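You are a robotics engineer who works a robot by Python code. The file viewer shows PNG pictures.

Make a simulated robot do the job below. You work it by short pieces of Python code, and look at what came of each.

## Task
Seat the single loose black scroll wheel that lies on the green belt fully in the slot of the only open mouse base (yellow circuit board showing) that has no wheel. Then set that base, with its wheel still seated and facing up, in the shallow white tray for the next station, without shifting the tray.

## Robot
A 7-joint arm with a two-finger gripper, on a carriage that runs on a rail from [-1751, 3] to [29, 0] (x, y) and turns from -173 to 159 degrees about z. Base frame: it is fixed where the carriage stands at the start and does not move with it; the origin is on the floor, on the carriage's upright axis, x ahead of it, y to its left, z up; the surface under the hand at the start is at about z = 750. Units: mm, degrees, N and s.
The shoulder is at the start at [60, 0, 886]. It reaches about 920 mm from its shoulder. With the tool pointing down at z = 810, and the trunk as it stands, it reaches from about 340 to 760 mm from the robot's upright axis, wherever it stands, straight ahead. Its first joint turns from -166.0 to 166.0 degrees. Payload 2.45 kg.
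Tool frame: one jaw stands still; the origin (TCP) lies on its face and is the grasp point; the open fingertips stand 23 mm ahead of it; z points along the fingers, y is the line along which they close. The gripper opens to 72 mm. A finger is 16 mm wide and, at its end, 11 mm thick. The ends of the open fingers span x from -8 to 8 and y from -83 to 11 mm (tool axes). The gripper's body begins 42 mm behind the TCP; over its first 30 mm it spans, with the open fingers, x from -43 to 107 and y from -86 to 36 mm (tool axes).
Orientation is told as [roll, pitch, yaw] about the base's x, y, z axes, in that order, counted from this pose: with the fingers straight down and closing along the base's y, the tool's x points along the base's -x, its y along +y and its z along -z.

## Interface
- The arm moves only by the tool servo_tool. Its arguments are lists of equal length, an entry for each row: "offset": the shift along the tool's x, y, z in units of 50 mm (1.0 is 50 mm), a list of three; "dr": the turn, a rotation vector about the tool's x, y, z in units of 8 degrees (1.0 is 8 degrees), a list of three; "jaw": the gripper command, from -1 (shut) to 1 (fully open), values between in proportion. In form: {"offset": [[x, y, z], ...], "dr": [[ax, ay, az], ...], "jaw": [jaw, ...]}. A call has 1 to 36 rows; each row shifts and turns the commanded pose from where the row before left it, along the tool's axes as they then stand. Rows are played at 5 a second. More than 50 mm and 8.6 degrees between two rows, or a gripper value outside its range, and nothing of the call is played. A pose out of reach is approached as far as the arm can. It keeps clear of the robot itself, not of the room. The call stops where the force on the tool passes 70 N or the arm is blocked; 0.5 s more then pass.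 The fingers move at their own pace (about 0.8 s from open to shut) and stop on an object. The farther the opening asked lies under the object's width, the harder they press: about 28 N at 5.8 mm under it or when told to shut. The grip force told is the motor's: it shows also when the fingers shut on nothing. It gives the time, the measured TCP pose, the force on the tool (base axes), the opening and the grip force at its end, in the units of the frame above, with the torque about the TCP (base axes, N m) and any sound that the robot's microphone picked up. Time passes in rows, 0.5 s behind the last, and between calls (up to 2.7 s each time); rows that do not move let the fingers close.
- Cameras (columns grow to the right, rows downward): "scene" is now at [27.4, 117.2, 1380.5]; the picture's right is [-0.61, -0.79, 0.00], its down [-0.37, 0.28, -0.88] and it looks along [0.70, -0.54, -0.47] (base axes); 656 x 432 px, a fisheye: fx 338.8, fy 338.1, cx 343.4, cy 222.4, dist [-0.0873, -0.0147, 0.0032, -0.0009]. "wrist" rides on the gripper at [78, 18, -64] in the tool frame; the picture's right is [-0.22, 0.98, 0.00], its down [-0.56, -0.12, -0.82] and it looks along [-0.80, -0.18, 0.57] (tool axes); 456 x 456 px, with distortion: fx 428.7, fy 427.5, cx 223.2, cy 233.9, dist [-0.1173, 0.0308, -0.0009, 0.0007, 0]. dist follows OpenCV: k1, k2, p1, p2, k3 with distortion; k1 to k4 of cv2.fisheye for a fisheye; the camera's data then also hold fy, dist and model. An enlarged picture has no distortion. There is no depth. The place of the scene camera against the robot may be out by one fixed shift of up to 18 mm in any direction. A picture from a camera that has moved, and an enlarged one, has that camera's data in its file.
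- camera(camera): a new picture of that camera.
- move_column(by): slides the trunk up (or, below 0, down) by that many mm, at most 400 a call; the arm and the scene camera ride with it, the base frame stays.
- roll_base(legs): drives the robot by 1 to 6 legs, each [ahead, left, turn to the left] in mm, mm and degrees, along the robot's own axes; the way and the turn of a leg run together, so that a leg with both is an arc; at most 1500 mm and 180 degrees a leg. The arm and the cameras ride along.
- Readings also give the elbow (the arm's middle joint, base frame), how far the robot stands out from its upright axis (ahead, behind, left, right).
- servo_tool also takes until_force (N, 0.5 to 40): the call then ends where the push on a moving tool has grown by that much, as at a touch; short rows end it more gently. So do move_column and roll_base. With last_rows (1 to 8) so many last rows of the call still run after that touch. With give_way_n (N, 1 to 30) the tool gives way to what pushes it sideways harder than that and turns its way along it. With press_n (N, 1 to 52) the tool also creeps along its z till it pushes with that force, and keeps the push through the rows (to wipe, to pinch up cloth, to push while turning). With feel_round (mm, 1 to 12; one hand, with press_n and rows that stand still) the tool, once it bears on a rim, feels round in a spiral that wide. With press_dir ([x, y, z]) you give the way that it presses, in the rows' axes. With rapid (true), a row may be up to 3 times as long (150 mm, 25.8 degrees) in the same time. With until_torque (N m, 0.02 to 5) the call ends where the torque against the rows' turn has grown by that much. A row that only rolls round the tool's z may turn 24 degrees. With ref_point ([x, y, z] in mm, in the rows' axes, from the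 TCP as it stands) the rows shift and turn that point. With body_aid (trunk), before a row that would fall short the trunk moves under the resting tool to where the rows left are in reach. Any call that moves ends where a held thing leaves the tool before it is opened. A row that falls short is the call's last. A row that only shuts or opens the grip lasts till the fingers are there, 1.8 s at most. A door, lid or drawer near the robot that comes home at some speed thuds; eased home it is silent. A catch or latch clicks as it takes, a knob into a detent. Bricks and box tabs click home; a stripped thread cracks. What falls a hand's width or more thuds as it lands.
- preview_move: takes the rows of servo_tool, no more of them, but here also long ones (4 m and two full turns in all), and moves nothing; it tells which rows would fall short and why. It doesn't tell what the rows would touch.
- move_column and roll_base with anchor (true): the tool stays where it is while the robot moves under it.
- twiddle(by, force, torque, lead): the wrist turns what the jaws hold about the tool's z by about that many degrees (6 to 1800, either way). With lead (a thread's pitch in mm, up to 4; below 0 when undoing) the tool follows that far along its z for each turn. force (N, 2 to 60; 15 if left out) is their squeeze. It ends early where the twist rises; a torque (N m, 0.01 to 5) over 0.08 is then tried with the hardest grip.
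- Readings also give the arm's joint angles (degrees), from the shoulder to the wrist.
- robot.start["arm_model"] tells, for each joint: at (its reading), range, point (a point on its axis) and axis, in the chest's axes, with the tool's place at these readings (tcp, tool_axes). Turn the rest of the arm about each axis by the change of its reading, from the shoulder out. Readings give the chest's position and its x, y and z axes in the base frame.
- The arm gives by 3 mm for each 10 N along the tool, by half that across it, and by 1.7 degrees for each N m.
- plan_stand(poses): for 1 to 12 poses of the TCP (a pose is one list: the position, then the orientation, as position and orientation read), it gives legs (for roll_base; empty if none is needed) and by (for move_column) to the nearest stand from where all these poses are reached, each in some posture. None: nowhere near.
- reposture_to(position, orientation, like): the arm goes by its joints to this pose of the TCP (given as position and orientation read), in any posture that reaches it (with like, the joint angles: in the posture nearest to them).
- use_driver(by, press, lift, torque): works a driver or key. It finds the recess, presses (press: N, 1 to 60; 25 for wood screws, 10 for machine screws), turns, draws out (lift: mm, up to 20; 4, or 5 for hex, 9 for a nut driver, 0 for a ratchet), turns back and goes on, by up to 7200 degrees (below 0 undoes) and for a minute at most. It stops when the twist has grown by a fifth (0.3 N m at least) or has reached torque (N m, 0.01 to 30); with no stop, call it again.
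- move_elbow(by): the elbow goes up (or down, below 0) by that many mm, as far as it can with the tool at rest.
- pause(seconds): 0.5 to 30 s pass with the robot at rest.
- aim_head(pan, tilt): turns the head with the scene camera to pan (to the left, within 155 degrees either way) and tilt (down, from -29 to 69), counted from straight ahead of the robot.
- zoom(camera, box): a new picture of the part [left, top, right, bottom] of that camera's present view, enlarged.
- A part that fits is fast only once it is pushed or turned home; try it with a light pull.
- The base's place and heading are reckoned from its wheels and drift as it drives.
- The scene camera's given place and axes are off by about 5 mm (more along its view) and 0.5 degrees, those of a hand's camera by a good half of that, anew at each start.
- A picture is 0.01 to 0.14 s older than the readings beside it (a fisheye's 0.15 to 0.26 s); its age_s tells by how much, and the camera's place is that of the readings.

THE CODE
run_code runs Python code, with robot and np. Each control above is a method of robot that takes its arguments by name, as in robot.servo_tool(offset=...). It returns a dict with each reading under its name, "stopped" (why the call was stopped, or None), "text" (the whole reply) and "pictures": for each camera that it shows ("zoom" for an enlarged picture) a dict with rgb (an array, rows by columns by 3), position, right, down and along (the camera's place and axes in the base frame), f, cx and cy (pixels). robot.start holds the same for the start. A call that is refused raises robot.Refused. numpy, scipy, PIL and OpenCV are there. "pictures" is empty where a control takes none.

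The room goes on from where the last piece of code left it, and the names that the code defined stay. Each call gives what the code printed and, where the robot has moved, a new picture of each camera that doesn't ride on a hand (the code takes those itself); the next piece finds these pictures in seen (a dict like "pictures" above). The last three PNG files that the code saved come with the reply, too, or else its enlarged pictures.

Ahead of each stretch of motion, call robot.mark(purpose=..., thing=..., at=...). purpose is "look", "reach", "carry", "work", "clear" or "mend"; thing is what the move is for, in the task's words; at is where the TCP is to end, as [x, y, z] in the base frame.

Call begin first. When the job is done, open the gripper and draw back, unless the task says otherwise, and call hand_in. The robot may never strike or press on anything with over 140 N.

Request:
begin()

```text
The code runs in /workdir/runs/start0.
t: 0.0
position: [360.5, -308.5, 988.4]
orientation: [0.0, 0.0, 0.0]
ft_force: [-0.2, 0.1, -0.8]
torque: [-0.02, 0.01, 0.02]
finger_gap: 71.8
grip_force: 0.0
joint angles: [43.0, 12.0, -3.3, 103.5, -20.7, 76.2, -68.0]
elbow: [148.1, -82.9, 1274.0]
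trunk travel left (down, up): [-369.0, 221.0]
robot x, y, heading: [-1.2, 1.6, 0.1]
stands out: [422.0, 1962.0, 218.0, 395.0]
chest position: [-0.3, 0.3, 886.0]
chest axes: [[1.0, 0.0, 0.0], [0.0, 1.0, 0.0], [0.0, 0.0, 1.0]]
head pan, tilt: [-37.7, 27.8]
at 0 s; pictures: scene
```

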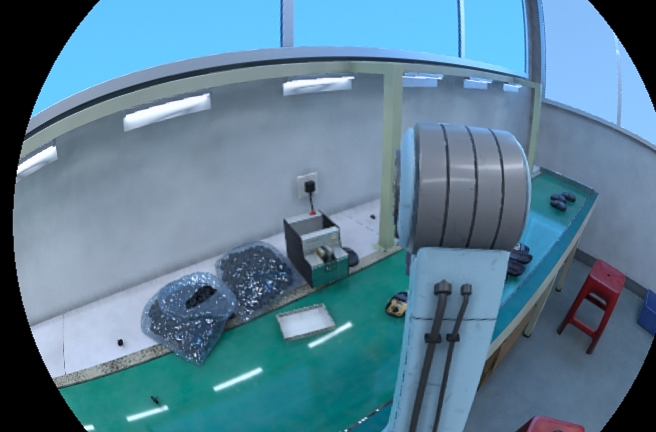

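```python
from PIL import Image
import cv2
def show(p,name,scale=1):
    im=Image.fromarray(p['rgb'].astype(np.uint8))
    if scale!=1: im=im.resize((int(im.width*scale),int(im.height*scale)),Image.LANCZOS)
    im.save(name)
def meta(p): return {k:v for k,v in p.items() if k!='rgb'}
print(robot.start.keys())
print(robot.start['arm_model'])
r=robot.camera(camera='scene'); s0=r['pictures']['scene']; show(s0,'s0.png',2); print(meta(s0))
r=robot.camera(camera='wrist'); w0=r['pictures']['wrist']; show(w0,'w0.png',2); print(meta(w0))
print(r['text'])
```

```text
dict_keys(['stopped', 'text', 't', 'position', 'orientation', 'ft_force', 'torque', 'finger_gap', 'grip_force', 'joint angles', 'elbow', 'trunk travel left (down, up)', 'robot x, y, heading', 'stands out', 'chest position', 'chest axes', 'head pan, tilt', 'pictures', 'arm_model'])
{'at': [43.0, 11.96, -3.33, 103.45, -20.65, 76.2, -68.0], 'range': [[-164.0, 164.0], [-84.0, 118.0], [-147.0, 147.0], [2.0, 147.0], [-164.0, 164.0], [-164.0, 164.0], [-172.0, 172.0]], 'point': [[60.0, 0.0, -168.4], [60.0, 0.0, 0.0], [78.5, -17.2, 119.1], [147.4, -84.5, 389.1], [223.4, -164.1, 379.2], [360.3, -308.7, 284.7], [360.3, -308.7, 214.7]], 'axis': [[0.0, 0.0, -1.0], [0.682, 0.7314, 0.0], [0.1516, -0.1413, 0.9783], [0.7223, 0.6914, -0.012], [0.6209, -0.6562, -0.4288], [0.8029, 0.3244, -0.5001], [0.0001, -0.0002, -1.0]], 'slides': [False, False, False, False, False, False, False], 'tcp': [360.3, -308.7, 103.1], 'tool_axes': [[-1.0, -0.0001, -0.0001], [-0.0001, 1.0, -0.0002], [0.0001, -0.0002, -1.0]]}
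{'position': array([  27.4,  117.2, 1380.5]), 'right': array([-0.611 , -0.7916,  0.    ]), 'down': array([-0.3692,  0.285 , -0.8846]), 'along': array([ 0.7003, -0.5405, -0.4664]), 'f': 338.8, 'cx': 343.4, 'cy': 222.4, 'fy': 338.1, 'dist': array([-0.0873, -0.0147,  0.0032, -0.0009]), 'model': 'fisheye', 'age_s': 0.236}
{'position': array([ 283.3, -292. , 1054.6]), 'right': array([2.186e-01, 9.759e-01, 8.000e-04]), 'down': array([ 0.5597, -0.126 ,  0.8191]), 'along': array([ 0.7993, -0.1786, -0.5737]), 'f': 428.7, 'cx': 223.2, 'cy': 233.9, 'fy': 427.5, 'dist': array([-0.1173,  0.0308, -0.0009,  0.0007,  0.    ]), 'model': 'radial', 'age_s': 0.102}
taken
at 0 s; pictures: s0.png, w0.png
```

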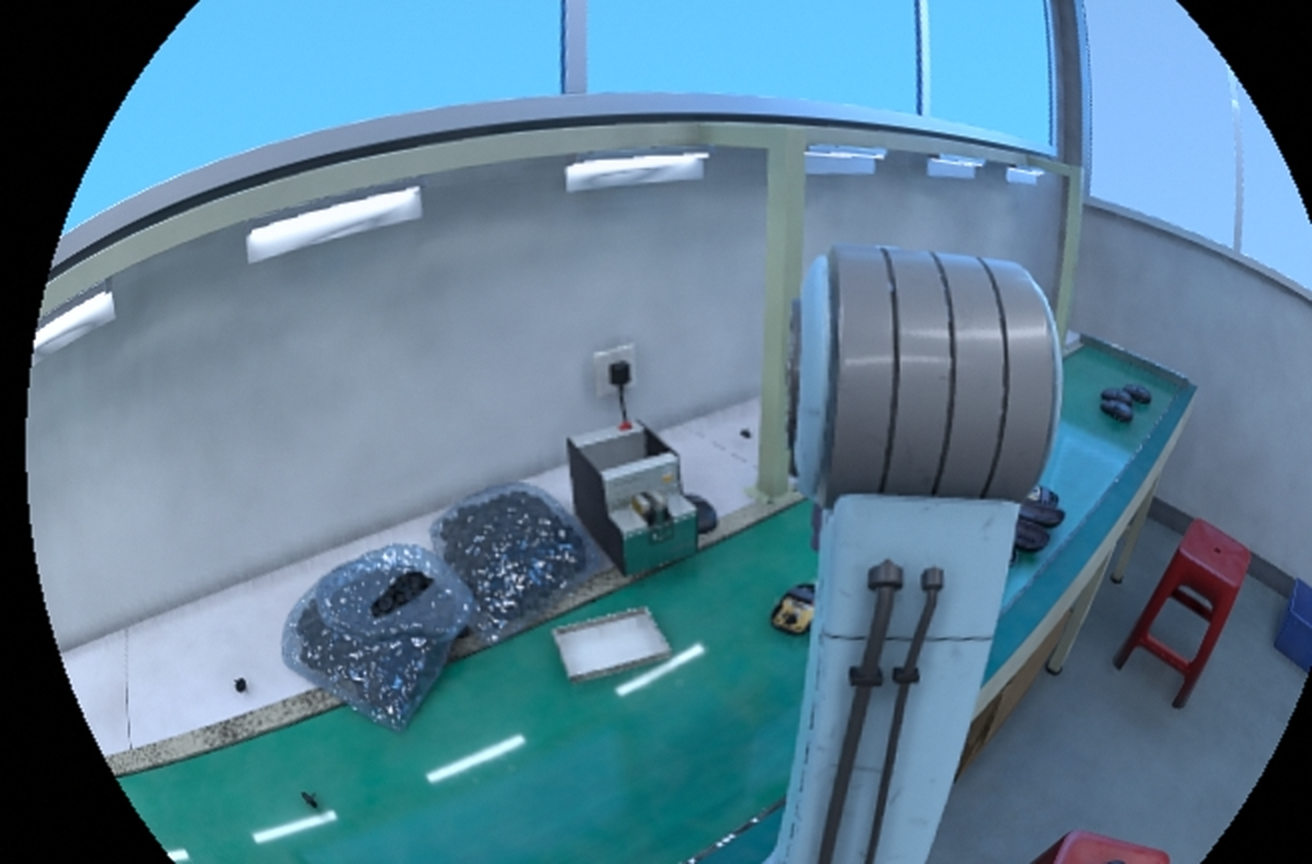

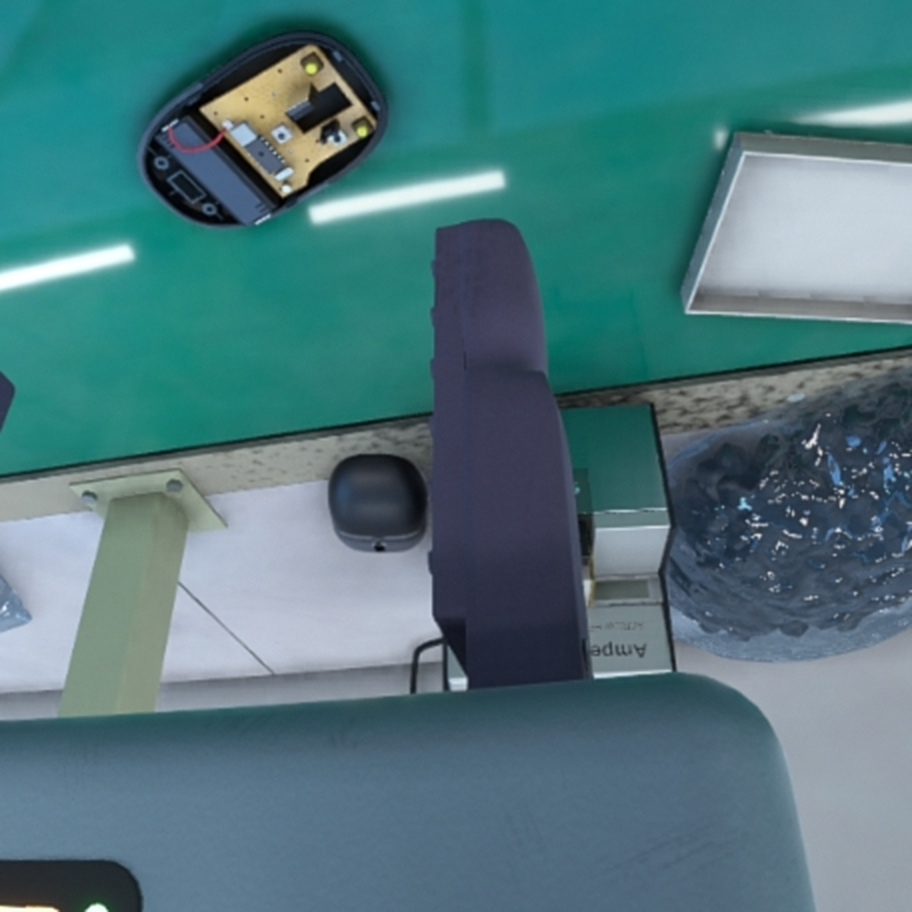

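```python
r=robot.zoom(camera='wrist',box=[60,0,210,130]); z1=r['pictures']['zoom']; show(z1,'z1.png'); print(meta(z1), z1['rgb'].shape)
r=robot.zoom(camera='scene',box=[130,380,180,420]); z2=r['pictures']['zoom']; show(z2,'z2.png'); print(meta(z2), z2['rgb'].shape)
r=robot.zoom(camera='scene',box=[260,270,420,360]); z3=r['pictures']['zoom']; show(z3,'z3.png'); print(meta(z3), z3['rgb'].shape)
print(r['text'])
```

```text
{'position': array([ 283.3, -292. , 1054.6]), 'right': array([2.186e-01, 9.759e-01, 8.000e-04]), 'down': array([ 0.5597, -0.126 ,  0.8191]), 'along': array([ 0.7993, -0.1786, -0.5737]), 'f': 1232.4, 'cx': 494.2, 'cy': 725.0, 'age_s': 0.102} (456, 456, 3)
{'position': array([  27.4,  117.2, 1380.5]), 'right': array([-0.611 , -0.7916,  0.    ]), 'down': array([-0.3692,  0.285 , -0.8846]), 'along': array([ 0.7003, -0.5405, -0.4664]), 'f': 1653.5, 'cx': 1664.2, 'cy': -931.3, 'age_s': 0.236} (656, 656, 3)
{'position': array([  27.4,  117.2, 1380.5]), 'right': array([-0.611 , -0.7916,  0.    ]), 'down': array([-0.3692,  0.285 , -0.8846]), 'along': array([ 0.7003, -0.5405, -0.4664]), 'f': 1253.9, 'cx': 342.7, 'cy': -44.7, 'age_s': 0.236} (656, 656, 3)
3.70 times; it has an f, cx and cy of its own
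at 0 s; pictures: z1.png, z2.png, z3.png
```

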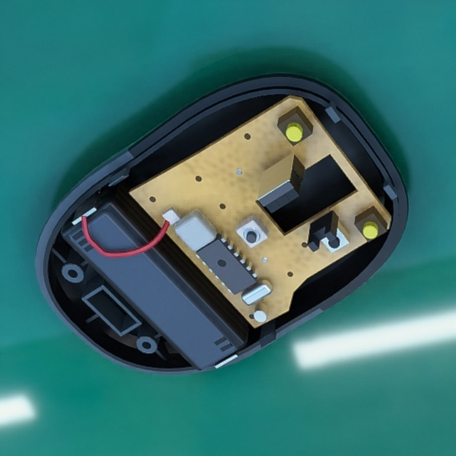

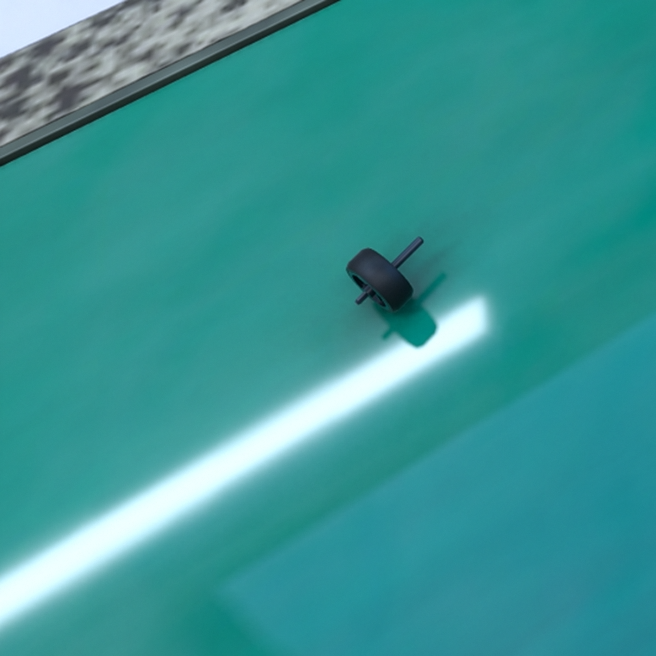

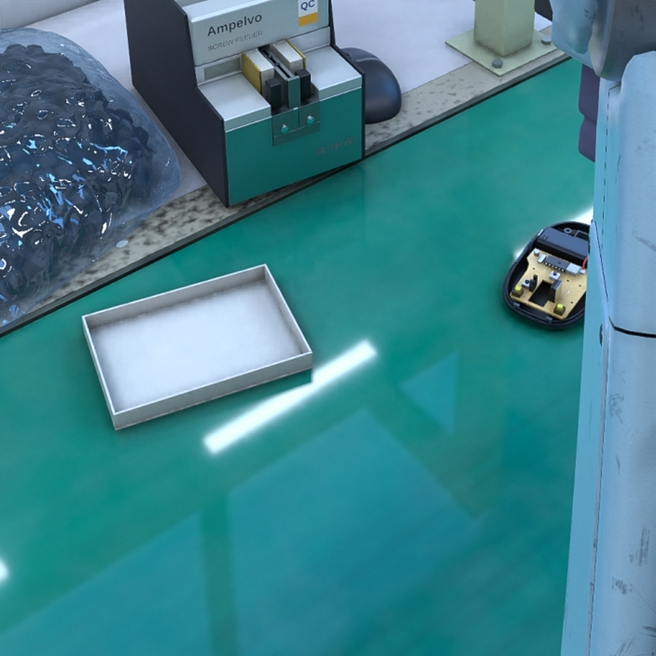

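```python
r=robot.zoom(camera='wrist',box=[125,18,201,94]); z4=r['pictures']['zoom']; show(z4,'z4.png',2); print(meta(z4), r['text'])
r=robot.zoom(camera='scene',box=[143,388,167,412]); z5=r['pictures']['zoom']; show(z5,'z5.png'); print(meta(z5), r['text'])
r=robot.zoom(camera='scene',box=[380,286,416,322]); z6=r['pictures']['zoom']; show(z6,'z6.png'); print(meta(z6), r['text'])
```

```text
{'position': array([ 283.3, -292. , 1054.6]), 'right': array([2.186e-01, 9.759e-01, 8.000e-04]), 'down': array([ 0.5597, -0.126 ,  0.8191]), 'along': array([ 0.7993, -0.1786, -0.5737]), 'f': 2379.5, 'cx': 573.0, 'cy': 1244.2, 'age_s': 0.102} 5.55 times; it has an f, cx and cy of its own
{'position': array([  27.4,  117.2, 1380.5]), 'right': array([-0.611 , -0.7916,  0.    ]), 'down': array([-0.3692,  0.285 , -0.8846]), 'along': array([ 0.7003, -0.5405, -0.4664]), 'f': 2447.2, 'cx': 2245.5, 'cy': -1483.8, 'age_s': 0.236} 7.22 times; it has an f, cx and cy of its own
{'position': array([  27.4,  117.2, 1380.5]), 'right': array([-0.611 , -0.7916,  0.    ]), 'down': array([-0.3692,  0.285 , -0.8846]), 'along': array([ 0.7003, -0.5405, -0.4664]), 'f': 2447.2, 'cx': -85.4, 'cy': -289.3, 'age_s': 0.236} 7.22 times; it has an f, cx and cy of its own
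at 0 s; pictures: z4.png, z5.png, z6.png
```

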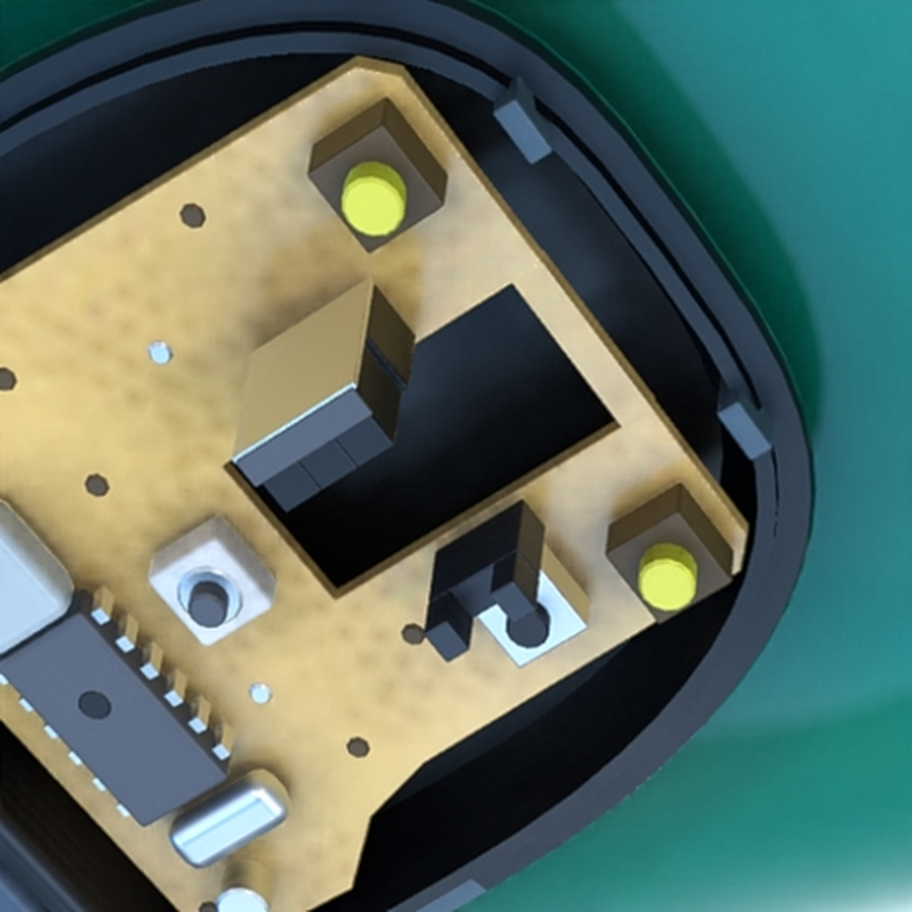

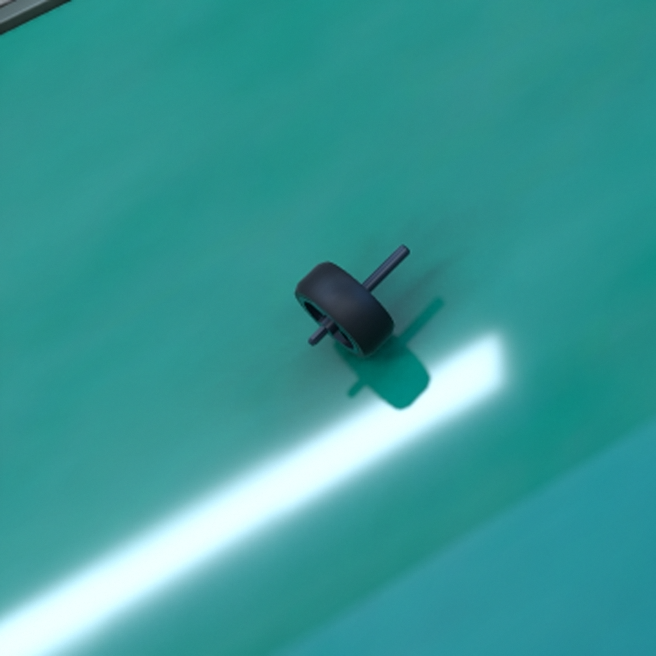

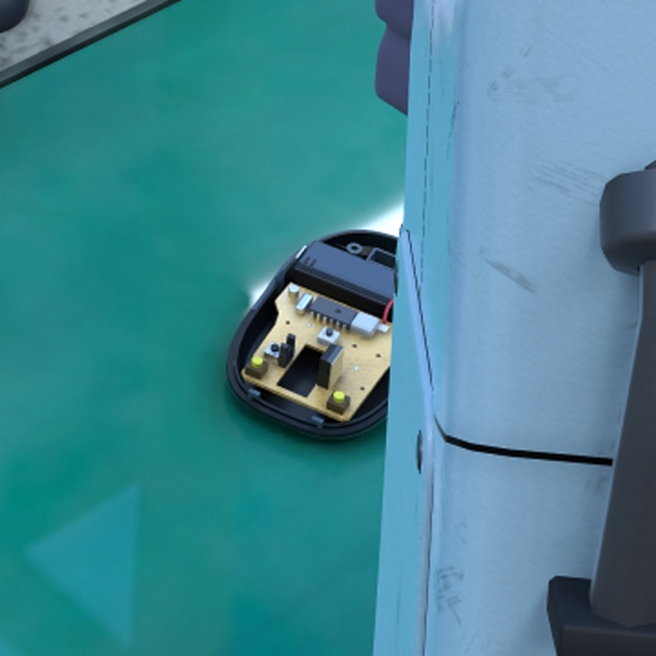

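```python
from scipy.spatial.transform import Rotation as Rot
np.set_printoptions(precision=2,suppress=True,linewidth=150)
def ray(p,u,v):
    f=p['f']; fy=p.get('fy',f)
    if 'dist' in p and p.get('model')=='fisheye':
        K=np.array([[f,0,p['cx']],[0,fy,p['cy']],[0,0,1]])
        x,y=cv2.fisheye.undistortPoints(np.array([[[u,v]]],float),K,np.array(p['dist']))[0,0]
    elif 'dist' in p:
        K=np.array([[f,0,p['cx']],[0,fy,p['cy']],[0,0,1]])
        x,y=cv2.undistortPoints(np.array([[[u,v]]],float),K,np.array(p['dist']))[0,0]
    else:
        x,y=(u-p['cx'])/f,(v-p['cy'])/fy
    d=x*p['right']+y*p['down']+p['along']
    return np.array(p['position']),d/np.linalg.norm(d)
def onz(p,u,v,z):
    o,d=ray(p,u,v); return o+d*(z-o[2])/d[2]
def tri(obs):
    A=np.zeros((3,3));b=np.zeros(3);L=[]
    for p,u,v in obs:
        o,d=ray(p,u,v);M=np.eye(3)-np.outer(d,d);A+=M;b+=M@o;L.append((M,o))
    X=np.linalg.solve(A,b)
    return X,[round(float(np.linalg.norm(M@(X-o))),2) for M,o in L]
def proj(p,X):
    X=np.atleast_2d(X)-p['position']
    c=np.stack([X@p['right'],X@p['down'],X@p['along']],1)
    f=p['f']; fy=p.get('fy',f)
    K=np.array([[f,0,p['cx']],[0,fy,p['cy']],[0,0,1]])
    if 'dist' in p and p.get('model')=='fisheye':
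        return cv2.fisheye.projectPoints(c[None],np.zeros(3),np.zeros(3),K,np.array(p['dist']))[0][0]
    return cv2.projectPoints(c,np.zeros(3),np.zeros(3),K,np.array(p.get('dist',np.zeros(5))))[0][:,0]
print('btn1',tri([(z4,373/2,203/2),(z6,339,396)]))
print('btn2',tri([(z4,667/2,581/2),(z6,258,360)]))
# tray corners
print('tray',tri([(w0,735/2,133/2),(z3,312,353)]),tri([(w0,686/2,313/2),(z3,266,265)]))
for z in (750,760):
    print('wheel',onz(z5,345,308,z+10),onz(z5,405,249,z+10),onz(z5,312,342,z+10))
for uv in [(83,316),(266,265),(312,353),(113,415)]: print(onz(z3,*uv,768))
for uv in [(311,369),(115,430)]: print(onz(z3,*uv,750))
for uv in [(512,285),(620,425),(335,598),(222,465)]: print('slot',onz(z4,uv[0]/2,uv[1]/2,758))
r=robot.zoom(camera='scene',box=[495,230,545,290]); z7=r['pictures']['zoom']; show(z7,'z7.png')
r=robot.zoom(camera='scene',box=[20,250,260,432]); z8=r['pictures']['zoom']; show(z8,'z8.png')
Image.fromarray(z6['rgb'][310:440,230:390]).resize((1120,910),Image.BICUBIC).save('c.png')
```

```text
btn1 (array([ 414.64, -361.42,  808.74]), [5.12, 5.12])
btn2 (array([ 443.63, -354.18,  805.08]), [6.41, 6.41])
tray (array([ 493.65, -225.79,  780.7 ]), [11.02, 11.02]) (array([ 580.4 , -246.5 ,  782.64]), [8.29, 8.29])
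wheel [531.16 274.78 760.  ] [537.54 262.93 760.  ] [527.37 281.12 760.  ]
wheel [523.04 272.24 770.  ] [529.32 260.58 770.  ] [519.32 278.48 770.  ]
[ 639.71 -133.08  768.  ]
[ 605.56 -259.92  768.  ]
[ 517.88 -235.99  768.  ]
[ 551.72 -108.22  768.  ]
[ 521.27 -237.4   750.  ]
[ 555.76 -110.09  750.  ]
slot [ 442.34 -369.89  758.  ]
slot [ 453.31 -366.02  758.  ]
slot [ 461.33 -389.26  758.  ]
slot [ 450.2  -393.16  758.  ]
at 0 s; pictures: z7.png, z8.png, c.png
```

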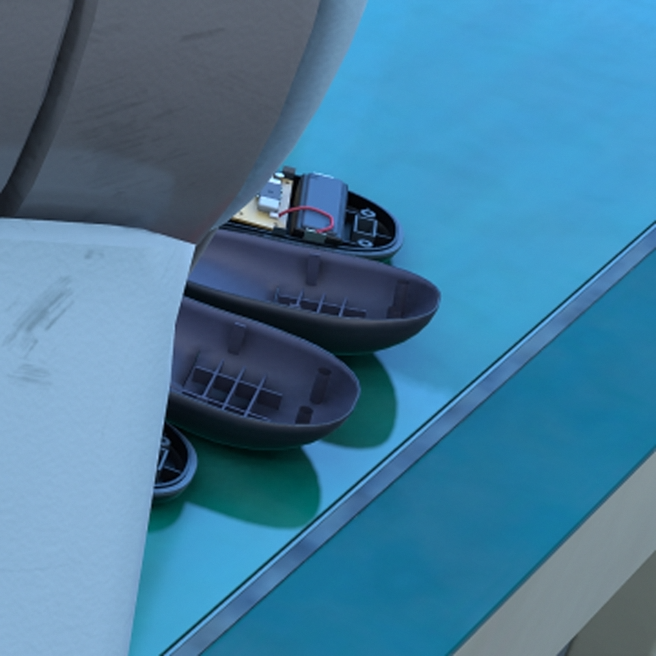

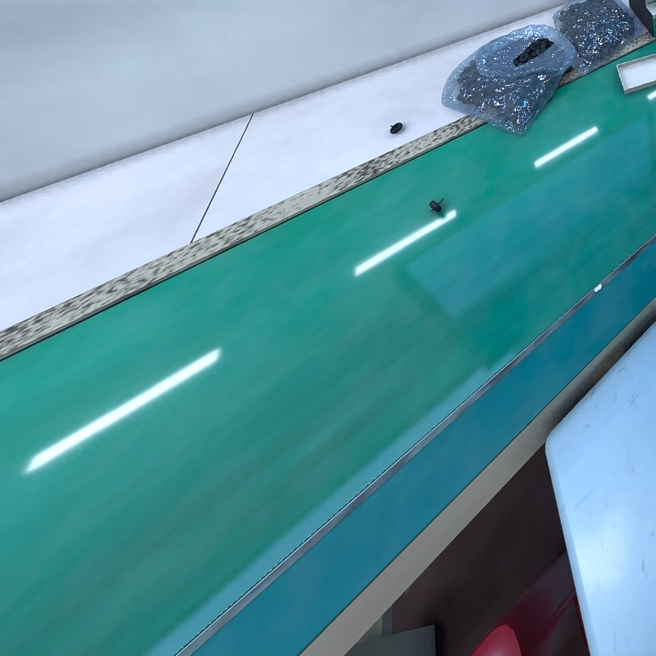

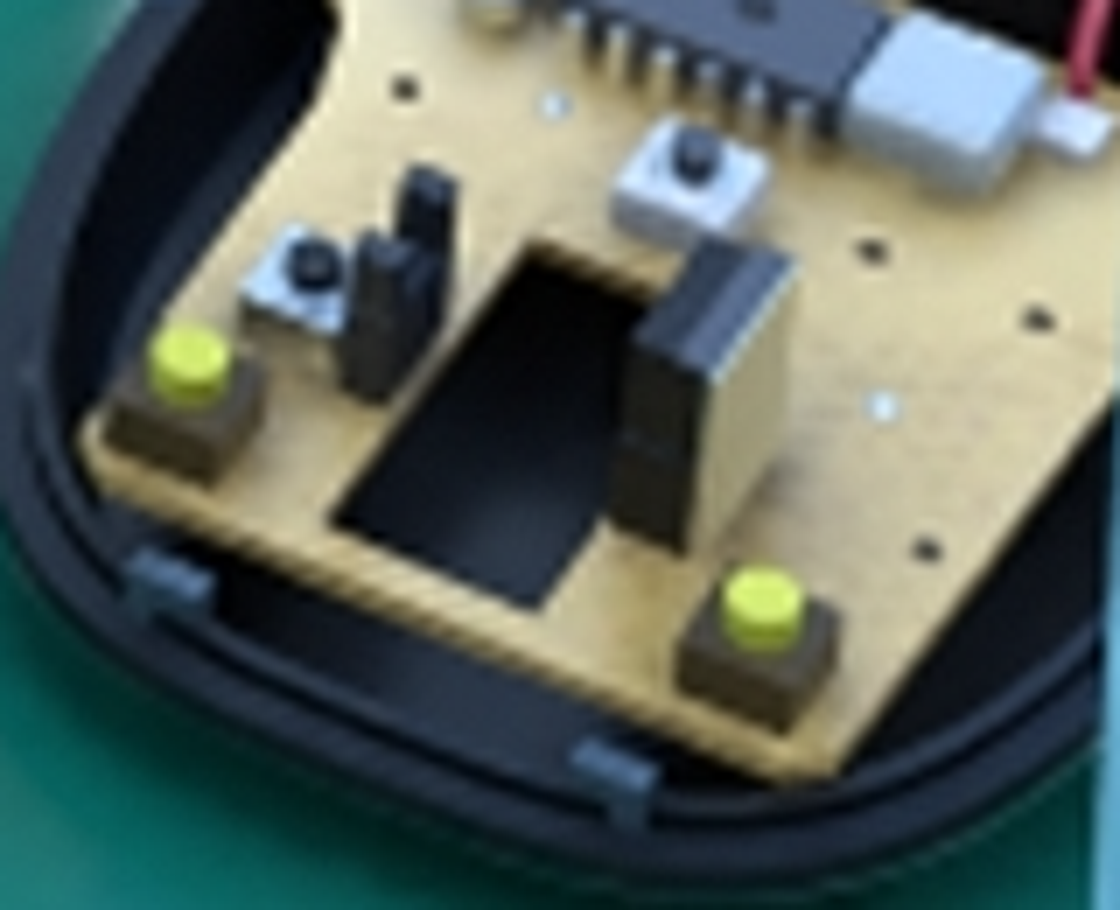

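```python
import time
R0=np.diag([-1.,1,-1])
def Rof(o): return Rot.from_euler('xyz',o,degrees=True).as_matrix()@R0
def oof(R): return Rot.from_matrix(R@R0).as_euler('xyz',degrees=True)
last=robot.start
def mosaic(cam,box,tile=68,F=None,rep=1):
    W,H=(456,456) if cam=='wrist' else (656,432)
    l,t,r_,b=box
    l=max(0,l);t=max(0,t);r_=min(W,r_);b=min(H,b)
    nx=max(1,int(np.ceil((r_-l-6)/(tile-6))));ny=max(1,int(np.ceil((b-t-6)/(tile-6))))
    xs=np.linspace(l,r_-tile,nx) if nx>1 else [np.clip((l+r_-tile)/2,0,W-tile)]
    ys=np.linspace(t,b-tile,ny) if ny>1 else [np.clip((t+b-tile)/2,0,H-tile)]
    Z=[]
    for y in ys:
        for x in xs:
            for k in range(rep):
                Z.append(robot.zoom(camera=cam,box=[int(x),int(y),int(x)+tile,int(y)+tile])['pictures']['zoom'])
    if F is None: F=2570. if cam=='wrist' else 2447.
    n=Z[0]['rgb'].shape[0]
    x0=min(-z['cx']/z['f'] for z in Z);x1=max((n-1-z['cx'])/z['f'] for z in Z)
    y0=min(-z['cy']/z['f'] for z in Z);y1=max((n-1-z['cy'])/z['f'] for z in Z)
    cx=-np.floor(x0*F);cy=-np.floor(y0*F);w=int((x1-x0)*F)+1;h=int((y1-y0)*F)+1
    acc=np.zeros((h,w,3),np.float32);wt=np.zeros((h,w),np.float32)
    e=np.minimum(np.arange(n),np.arange(n)[::-1]).astype(np.float32);e=np.clip((e-1)/20,0,1);m=np.outer(e,e)
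    for z in Z:
        s=F/z['f'];M=np.array([[s,0,cx-s*z['cx']],[0,s,cy-s*z['cy']]])
        mm=cv2.warpAffine(m,M,(w,h))
        acc+=cv2.warpAffine(z['rgb'].astype(np.float32),M,(w,h),flags=cv2.INTER_CUBIC,borderMode=cv2.BORDER_REPLICATE)*mm[...,None];wt+=mm
    p={k:Z[0][k] for k in('position','right','down','along')}
    p.update(f=F,cx=cx,cy=cy,rgb=np.clip(acc/np.maximum(wt,1e-6)[...,None],0,255).astype(np.uint8),tcp=np.array(last['position']),ori=np.array(last['orientation']))
    return p
def crop(p,box,name,scale=2,gamma=1.0,grid=50,pts=None):
    from PIL import ImageDraw
    l,t,r_,b=[int(v) for v in box]
    a=np.array(Image.fromarray(p['rgb']).crop((l,t,r_,b)))
    a=(255*(a/255.)**gamma).astype(np.uint8)
    im=Image.fromarray(a).resize((int((r_-l)*scale),int((b-t)*scale)),Image.BICUBIC)
    d=ImageDraw.Draw(im)
    if grid:
        for x in range(-(-l//grid)*grid,r_,grid):
            X=(x-l+.5)*scale;d.line([(X,0),(X,8)],fill=(255,0,0));d.text((X+2,8),str(x),fill=(255,255,0))
        for y in range(-(-t//grid)*grid,b,grid):
            Y=(y-t+.5)*scale;d.line([(0,Y),(8,Y)],fill=(255,0,0));d.text((10,Y-4),str(y),fill=(255,255,0))
    if pts is not None:
        for u,v in pts:
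            X=(u-l+.5)*scale-.5;Y=(v-t+.5)*scale-.5;d.ellipse([X-1.5,Y-1.5,X+1.5,Y+1.5],fill=(255,0,0))
    im.save(name)
t0=time.time()
M0=mosaic('wrist',[64,10,200,120]); print(M0['rgb'].shape,time.time()-t0)
T0=mosaic('wrist',[335,55,456,170])
S0w=mosaic('scene',[143,388,167,412],tile=24,rep=4)
S0b=mosaic('scene',[380,286,416,322],tile=36,rep=4)
S0t=mosaic('scene',[268,285,344,361],tile=76,rep=2)
crop(M0,[0,0,M0['rgb'].shape[1],M0['rgb'].shape[0]],'a.png',1.3,0.8)
crop(S0w,[270,220,470,420],'b.png',5,0.6,20)
def mirror(p,z=750):
    q=dict(p);S=np.array([1,1,-1.])
    for k in('right','down','along'): q[k]=p[k]*S
    q['position']=p['position']*S+[0,0,2*z];return q
a=tri([(z5,405,249),(mirror(z5),440,300)]);b=tri([(z5,312,342),(mirror(z5),351,394)]);print(a,b,np.linalg.norm(a[0]-b[0]))
```

```text
(720, 874, 3) 4.093535661697388
(array([536.64, 262.48, 761.16]), [0.19, 0.19]) (array([526.26, 280.53, 761.47]), [0.21, 0.21]) 20.829002671279966
at 0 s; pictures: a.png, b.png
```

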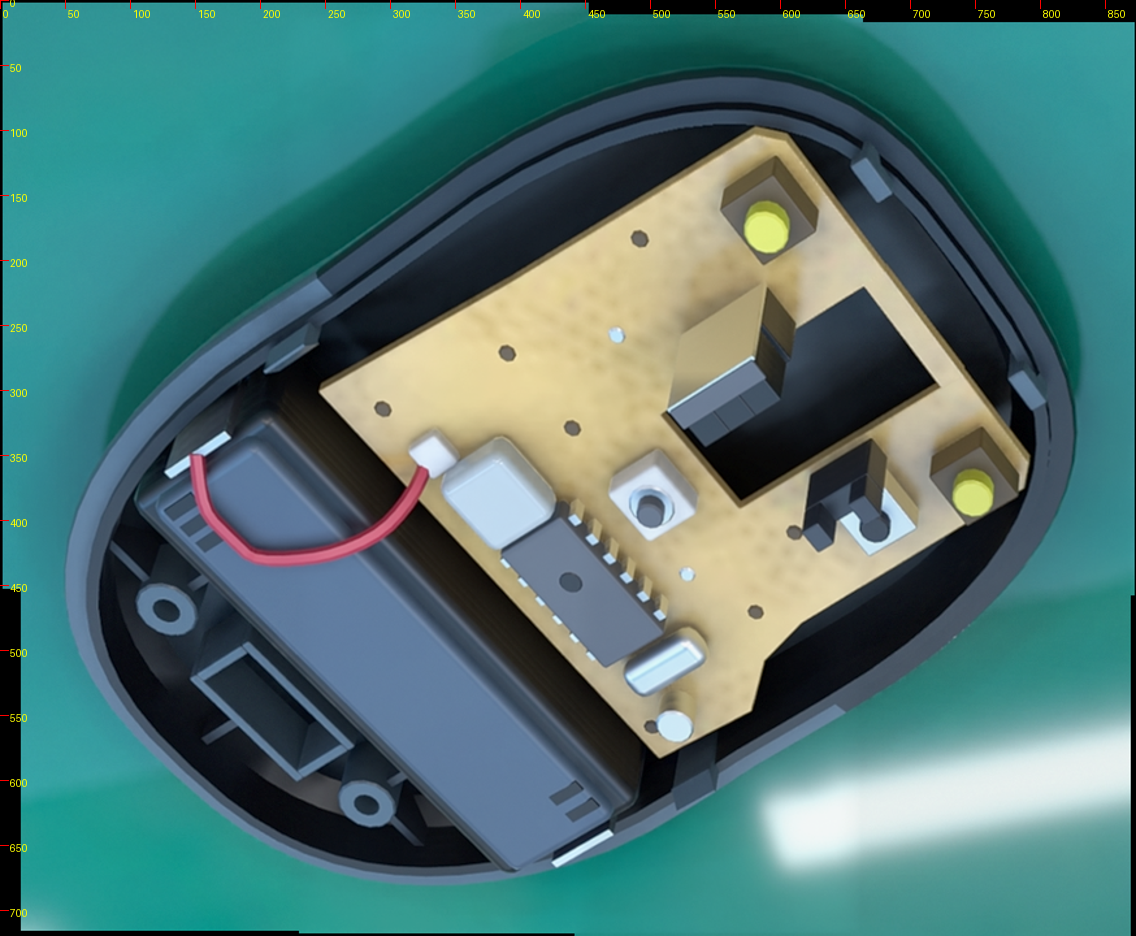

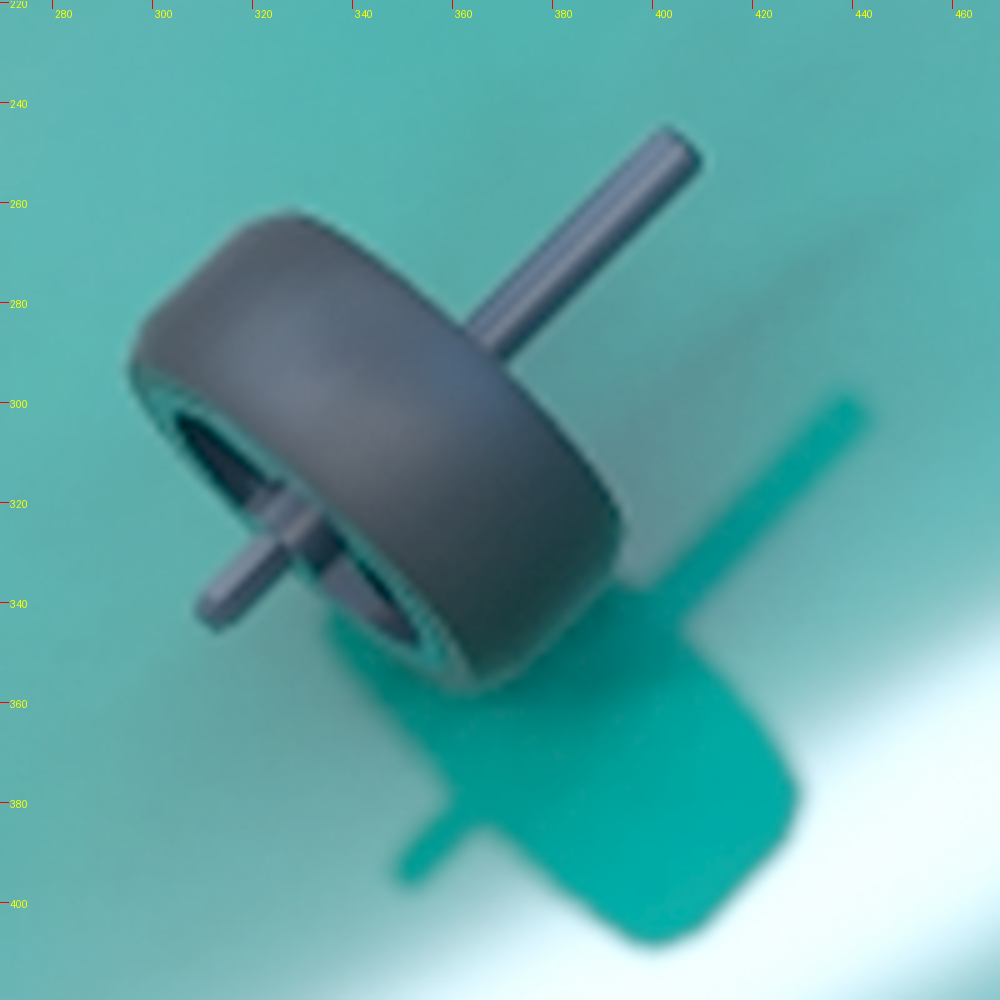

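```python
from scipy.interpolate import CubicSpline, PchipInterpolator
p_=np.array(robot.start['position']);R_=Rof(robot.start['orientation'])
Cn_t=R_.T@(w0['position']-p_); Cn_R=R_.T@np.stack([w0['right'],w0['down'],w0['along']],1)
print(Cn_t,Cn_R)
def camat(pos,ori):
    R=Rof(ori);A=R@Cn_R;q=dict(w0);q.update(position=np.array(pos)+R@Cn_t,right=A[:,0],down=A[:,1],along=A[:,2]);return q
def rows(wps,n=None,jaw=(1,1),vmax=40,wmax=7.5,start=None,jawspan=(0,1)):
    # smooth path through waypoints [(pos,ori),...] from the present pose
    p0=np.array(last['position'] if start is None else start[0],float);o0=np.array(last['orientation'] if start is None else start[1],float)
    P=np.array([np.r_[p0,o0]]+[np.r_[p,o] for p,o in wps],float)
    d=np.maximum(np.linalg.norm(np.diff(P[:,:3],axis=0),axis=1)/vmax,np.linalg.norm(np.diff(P[:,3:],axis=0),axis=1)/wmax)+1e-6
    s=np.r_[0,np.cumsum(d)];f=PchipInterpolator(s,P)
    if n is None: n=max(3,int(np.ceil(s[-1]*1.5)))
    t=np.linspace(0,1,n+1);u=(3*t**2-2*t**3)*s[-1];Q=f(u)
    off=[];dr=[]
    for a,b in zip(Q[:-1],Q[1:]):
        Ra,Rb=Rof(a[3:]),Rof(b[3:])
        off.append((Ra.T@(b[:3]-a[:3])/50).tolist());dr.append((Rot.from_matrix(Ra.T@Rb).as_rotvec(degrees=True)/8).tolist())
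    j=jaw[0]+(jaw[1]-jaw[0])*np.clip((t[1:]-jawspan[0])/(jawspan[1]-jawspan[0]),0,1)
    return dict(offset=off,dr=dr,jaw=j.tolist())
def play(a,**k):
    global last
    last=robot.servo_tool(**a,**k);print(last['text']);return last
pts=np.array([[443,-385,768],[442,-370,758],[461,-389,758],[428,-420,758],[470,-460,760],[495,-410,760]])
for pos,yaw in [((515,-255,900),-68),((505,-240,900),-62),((500,-230,910),-60),((520,-240,900),-66)]:
    c=camat(pos,[0,0,yaw]);v=c['position']-pts[0]
    print(pos,yaw,proj(c,pts).round().tolist(),np.degrees(np.arcsin(v@[.943,.333,0]/np.linalg.norm(v))))
print(robot.preview_move(**rows([((515,-250,900),(0,0,-66)),((531,280,860),(0,0,-60))]))['text'])
```

```text
[ 77.2  16.5 -66.2] [[-0.22 -0.56 -0.8 ]
 [ 0.98 -0.13 -0.18]
 [-0.   -0.82  0.57]]
(515, -255, 900) -68 [[82.0, 157.0], [81.0, 129.0], [113.0, 153.0], [69.0, 179.0], [127.0, 219.0], [161.0, 181.0]] 25.087087718928643
(505, -240, 900) -62 [[76.0, 164.0], [78.0, 137.0], [105.0, 162.0], [58.0, 183.0], [112.0, 225.0], [150.0, 192.0]] 21.87394447162669
(500, -230, 910) -60 [[78.0, 162.0], [81.0, 136.0], [106.0, 160.0], [60.0, 179.0], [109.0, 221.0], [148.0, 190.0]] 20.14269733130588
(520, -240, 900) -66 [[69.0, 168.0], [69.0, 141.0], [99.0, 165.0], [56.0, 188.0], [112.0, 227.0], [146.0, 192.0]] 25.58121020950886
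every row is in reach
at 0 s; pictures: scene
```

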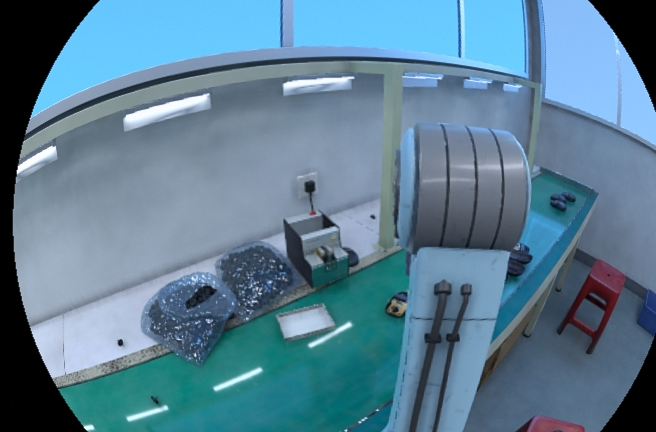

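```python
robot.mark(purpose='reach',thing='loose black scroll wheel',at=[531,280,783])
play(rows([((505,-245,905),(0,0,-62))]))
w1=robot.camera(camera='wrist')['pictures']['wrist'];show(w1,'w1.png',2)
M1=mosaic('wrist',[15,110,170,250])
crop(M1,[0,0,M1['rgb'].shape[1],M1['rgb'].shape[0]],'a.png',1.2,0.8)
```

```text
t: 3.0
position: [504.0, -245.1, 904.7]
orientation: [-0.1, 0.2, -61.8]
ft_force: [0.3, 0.3, 0.3]
torque: [-0.01, 0.0, 0.0]
finger_gap: 71.8
grip_force: 0.1
joint angles: [21.2, 26.9, -10.7, 96.7, -12.6, 66.9, 9.6]
elbow: [260.8, -84.2, 1231.2]
joints allow a turn about the tool's z of: [270.0, -210.0]
trunk travel left (down, up): [-369.0, 221.0]
robot x, y, heading: [-1.2, 1.6, 0.1]
stands out: [570.0, 1962.0, 218.0, 308.0]
chest position: [-0.2, 0.3, 886.0]
chest axes: [[1.0, 0.0, -0.0001], [0.0, 1.0, 0.0], [0.0001, 0.0, 1.0]]
head pan, tilt: [-37.7, 27.8]
at 3 s; pictures: scene, w1.png, a.png
```

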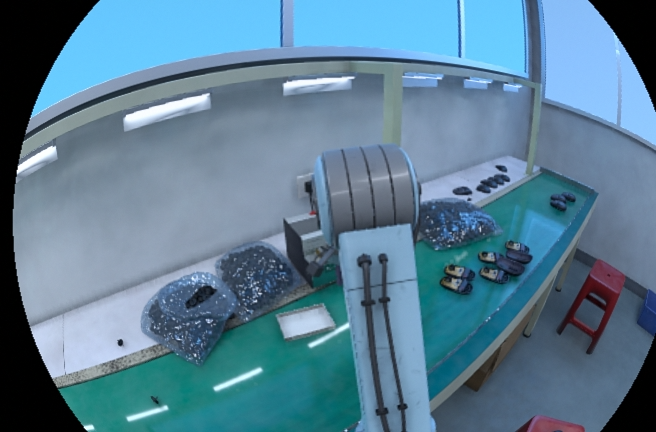

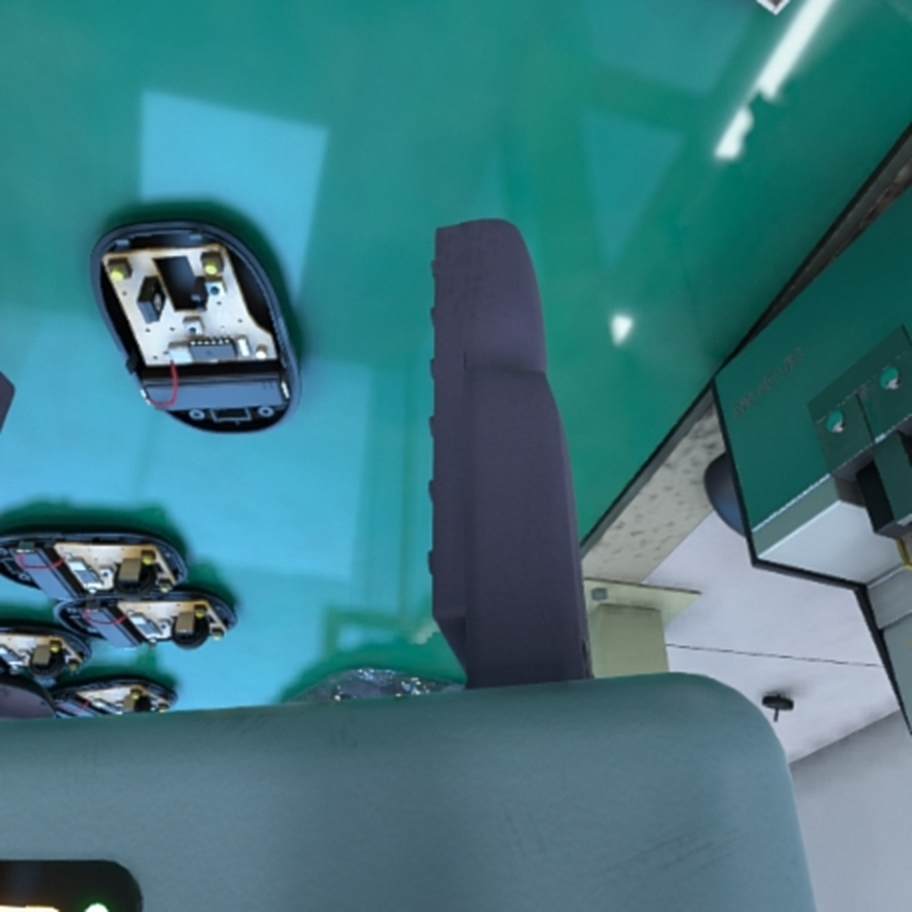

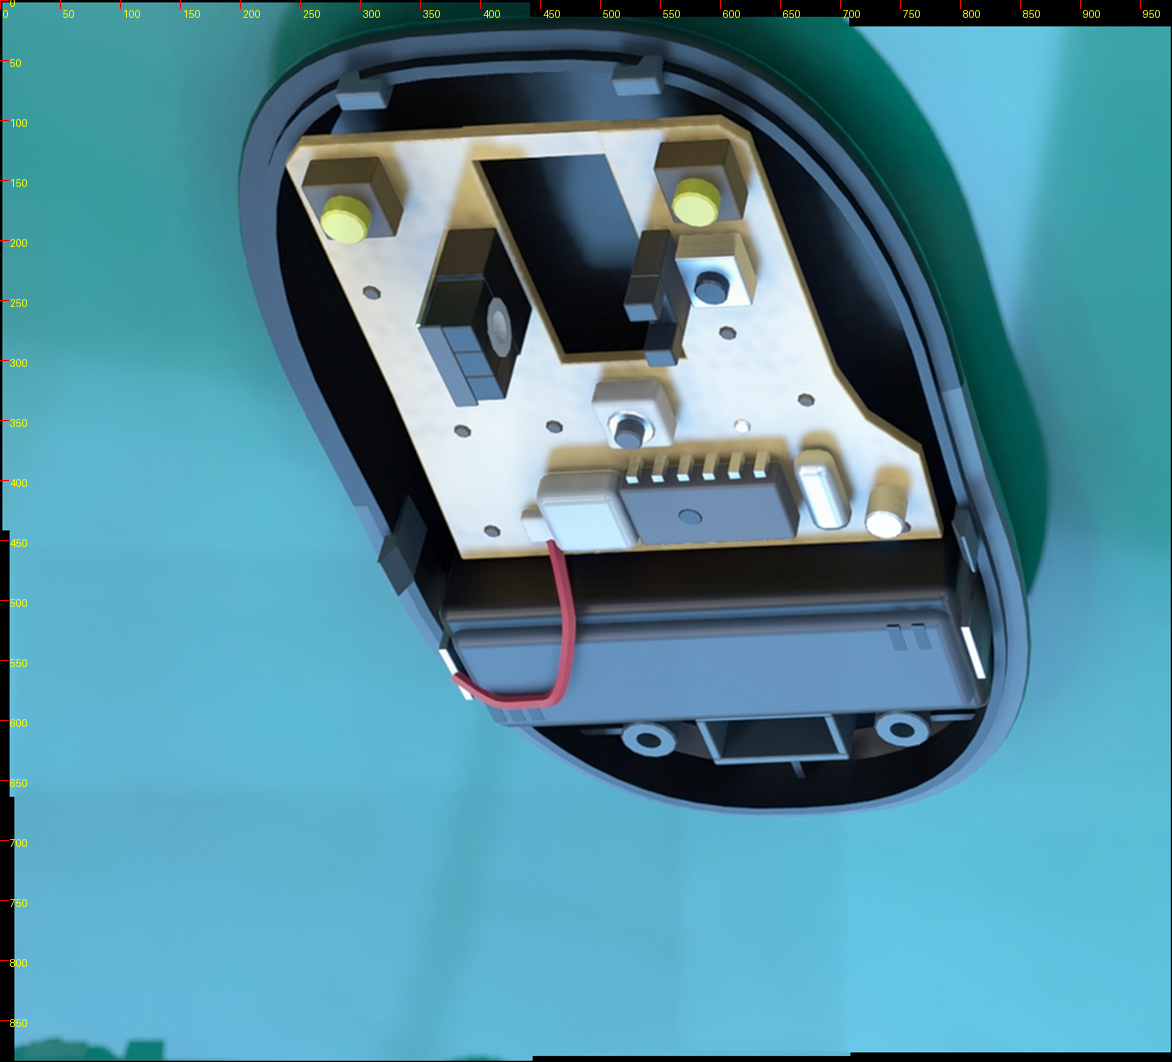

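```python
M1e=mosaic('wrist',[52,115,120,183],rep=6)
crop(M1e,[110,120,360,320],'a.png',4.5,0.6,20)
O1=mosaic('wrist',[0,262,125,360])
crop(O1,[0,0,O1['rgb'].shape[1],O1['rgb'].shape[0]],'b.png',1.4,0.7)
O2=mosaic('scene',[435,235,540,300],tile=70)
crop(O2,[0,0,O2['rgb'].shape[1],O2['rgb'].shape[0]],'c.png',1.2,0.7)
```

```text
at 3 s; pictures: a.png, b.png, c.png
```

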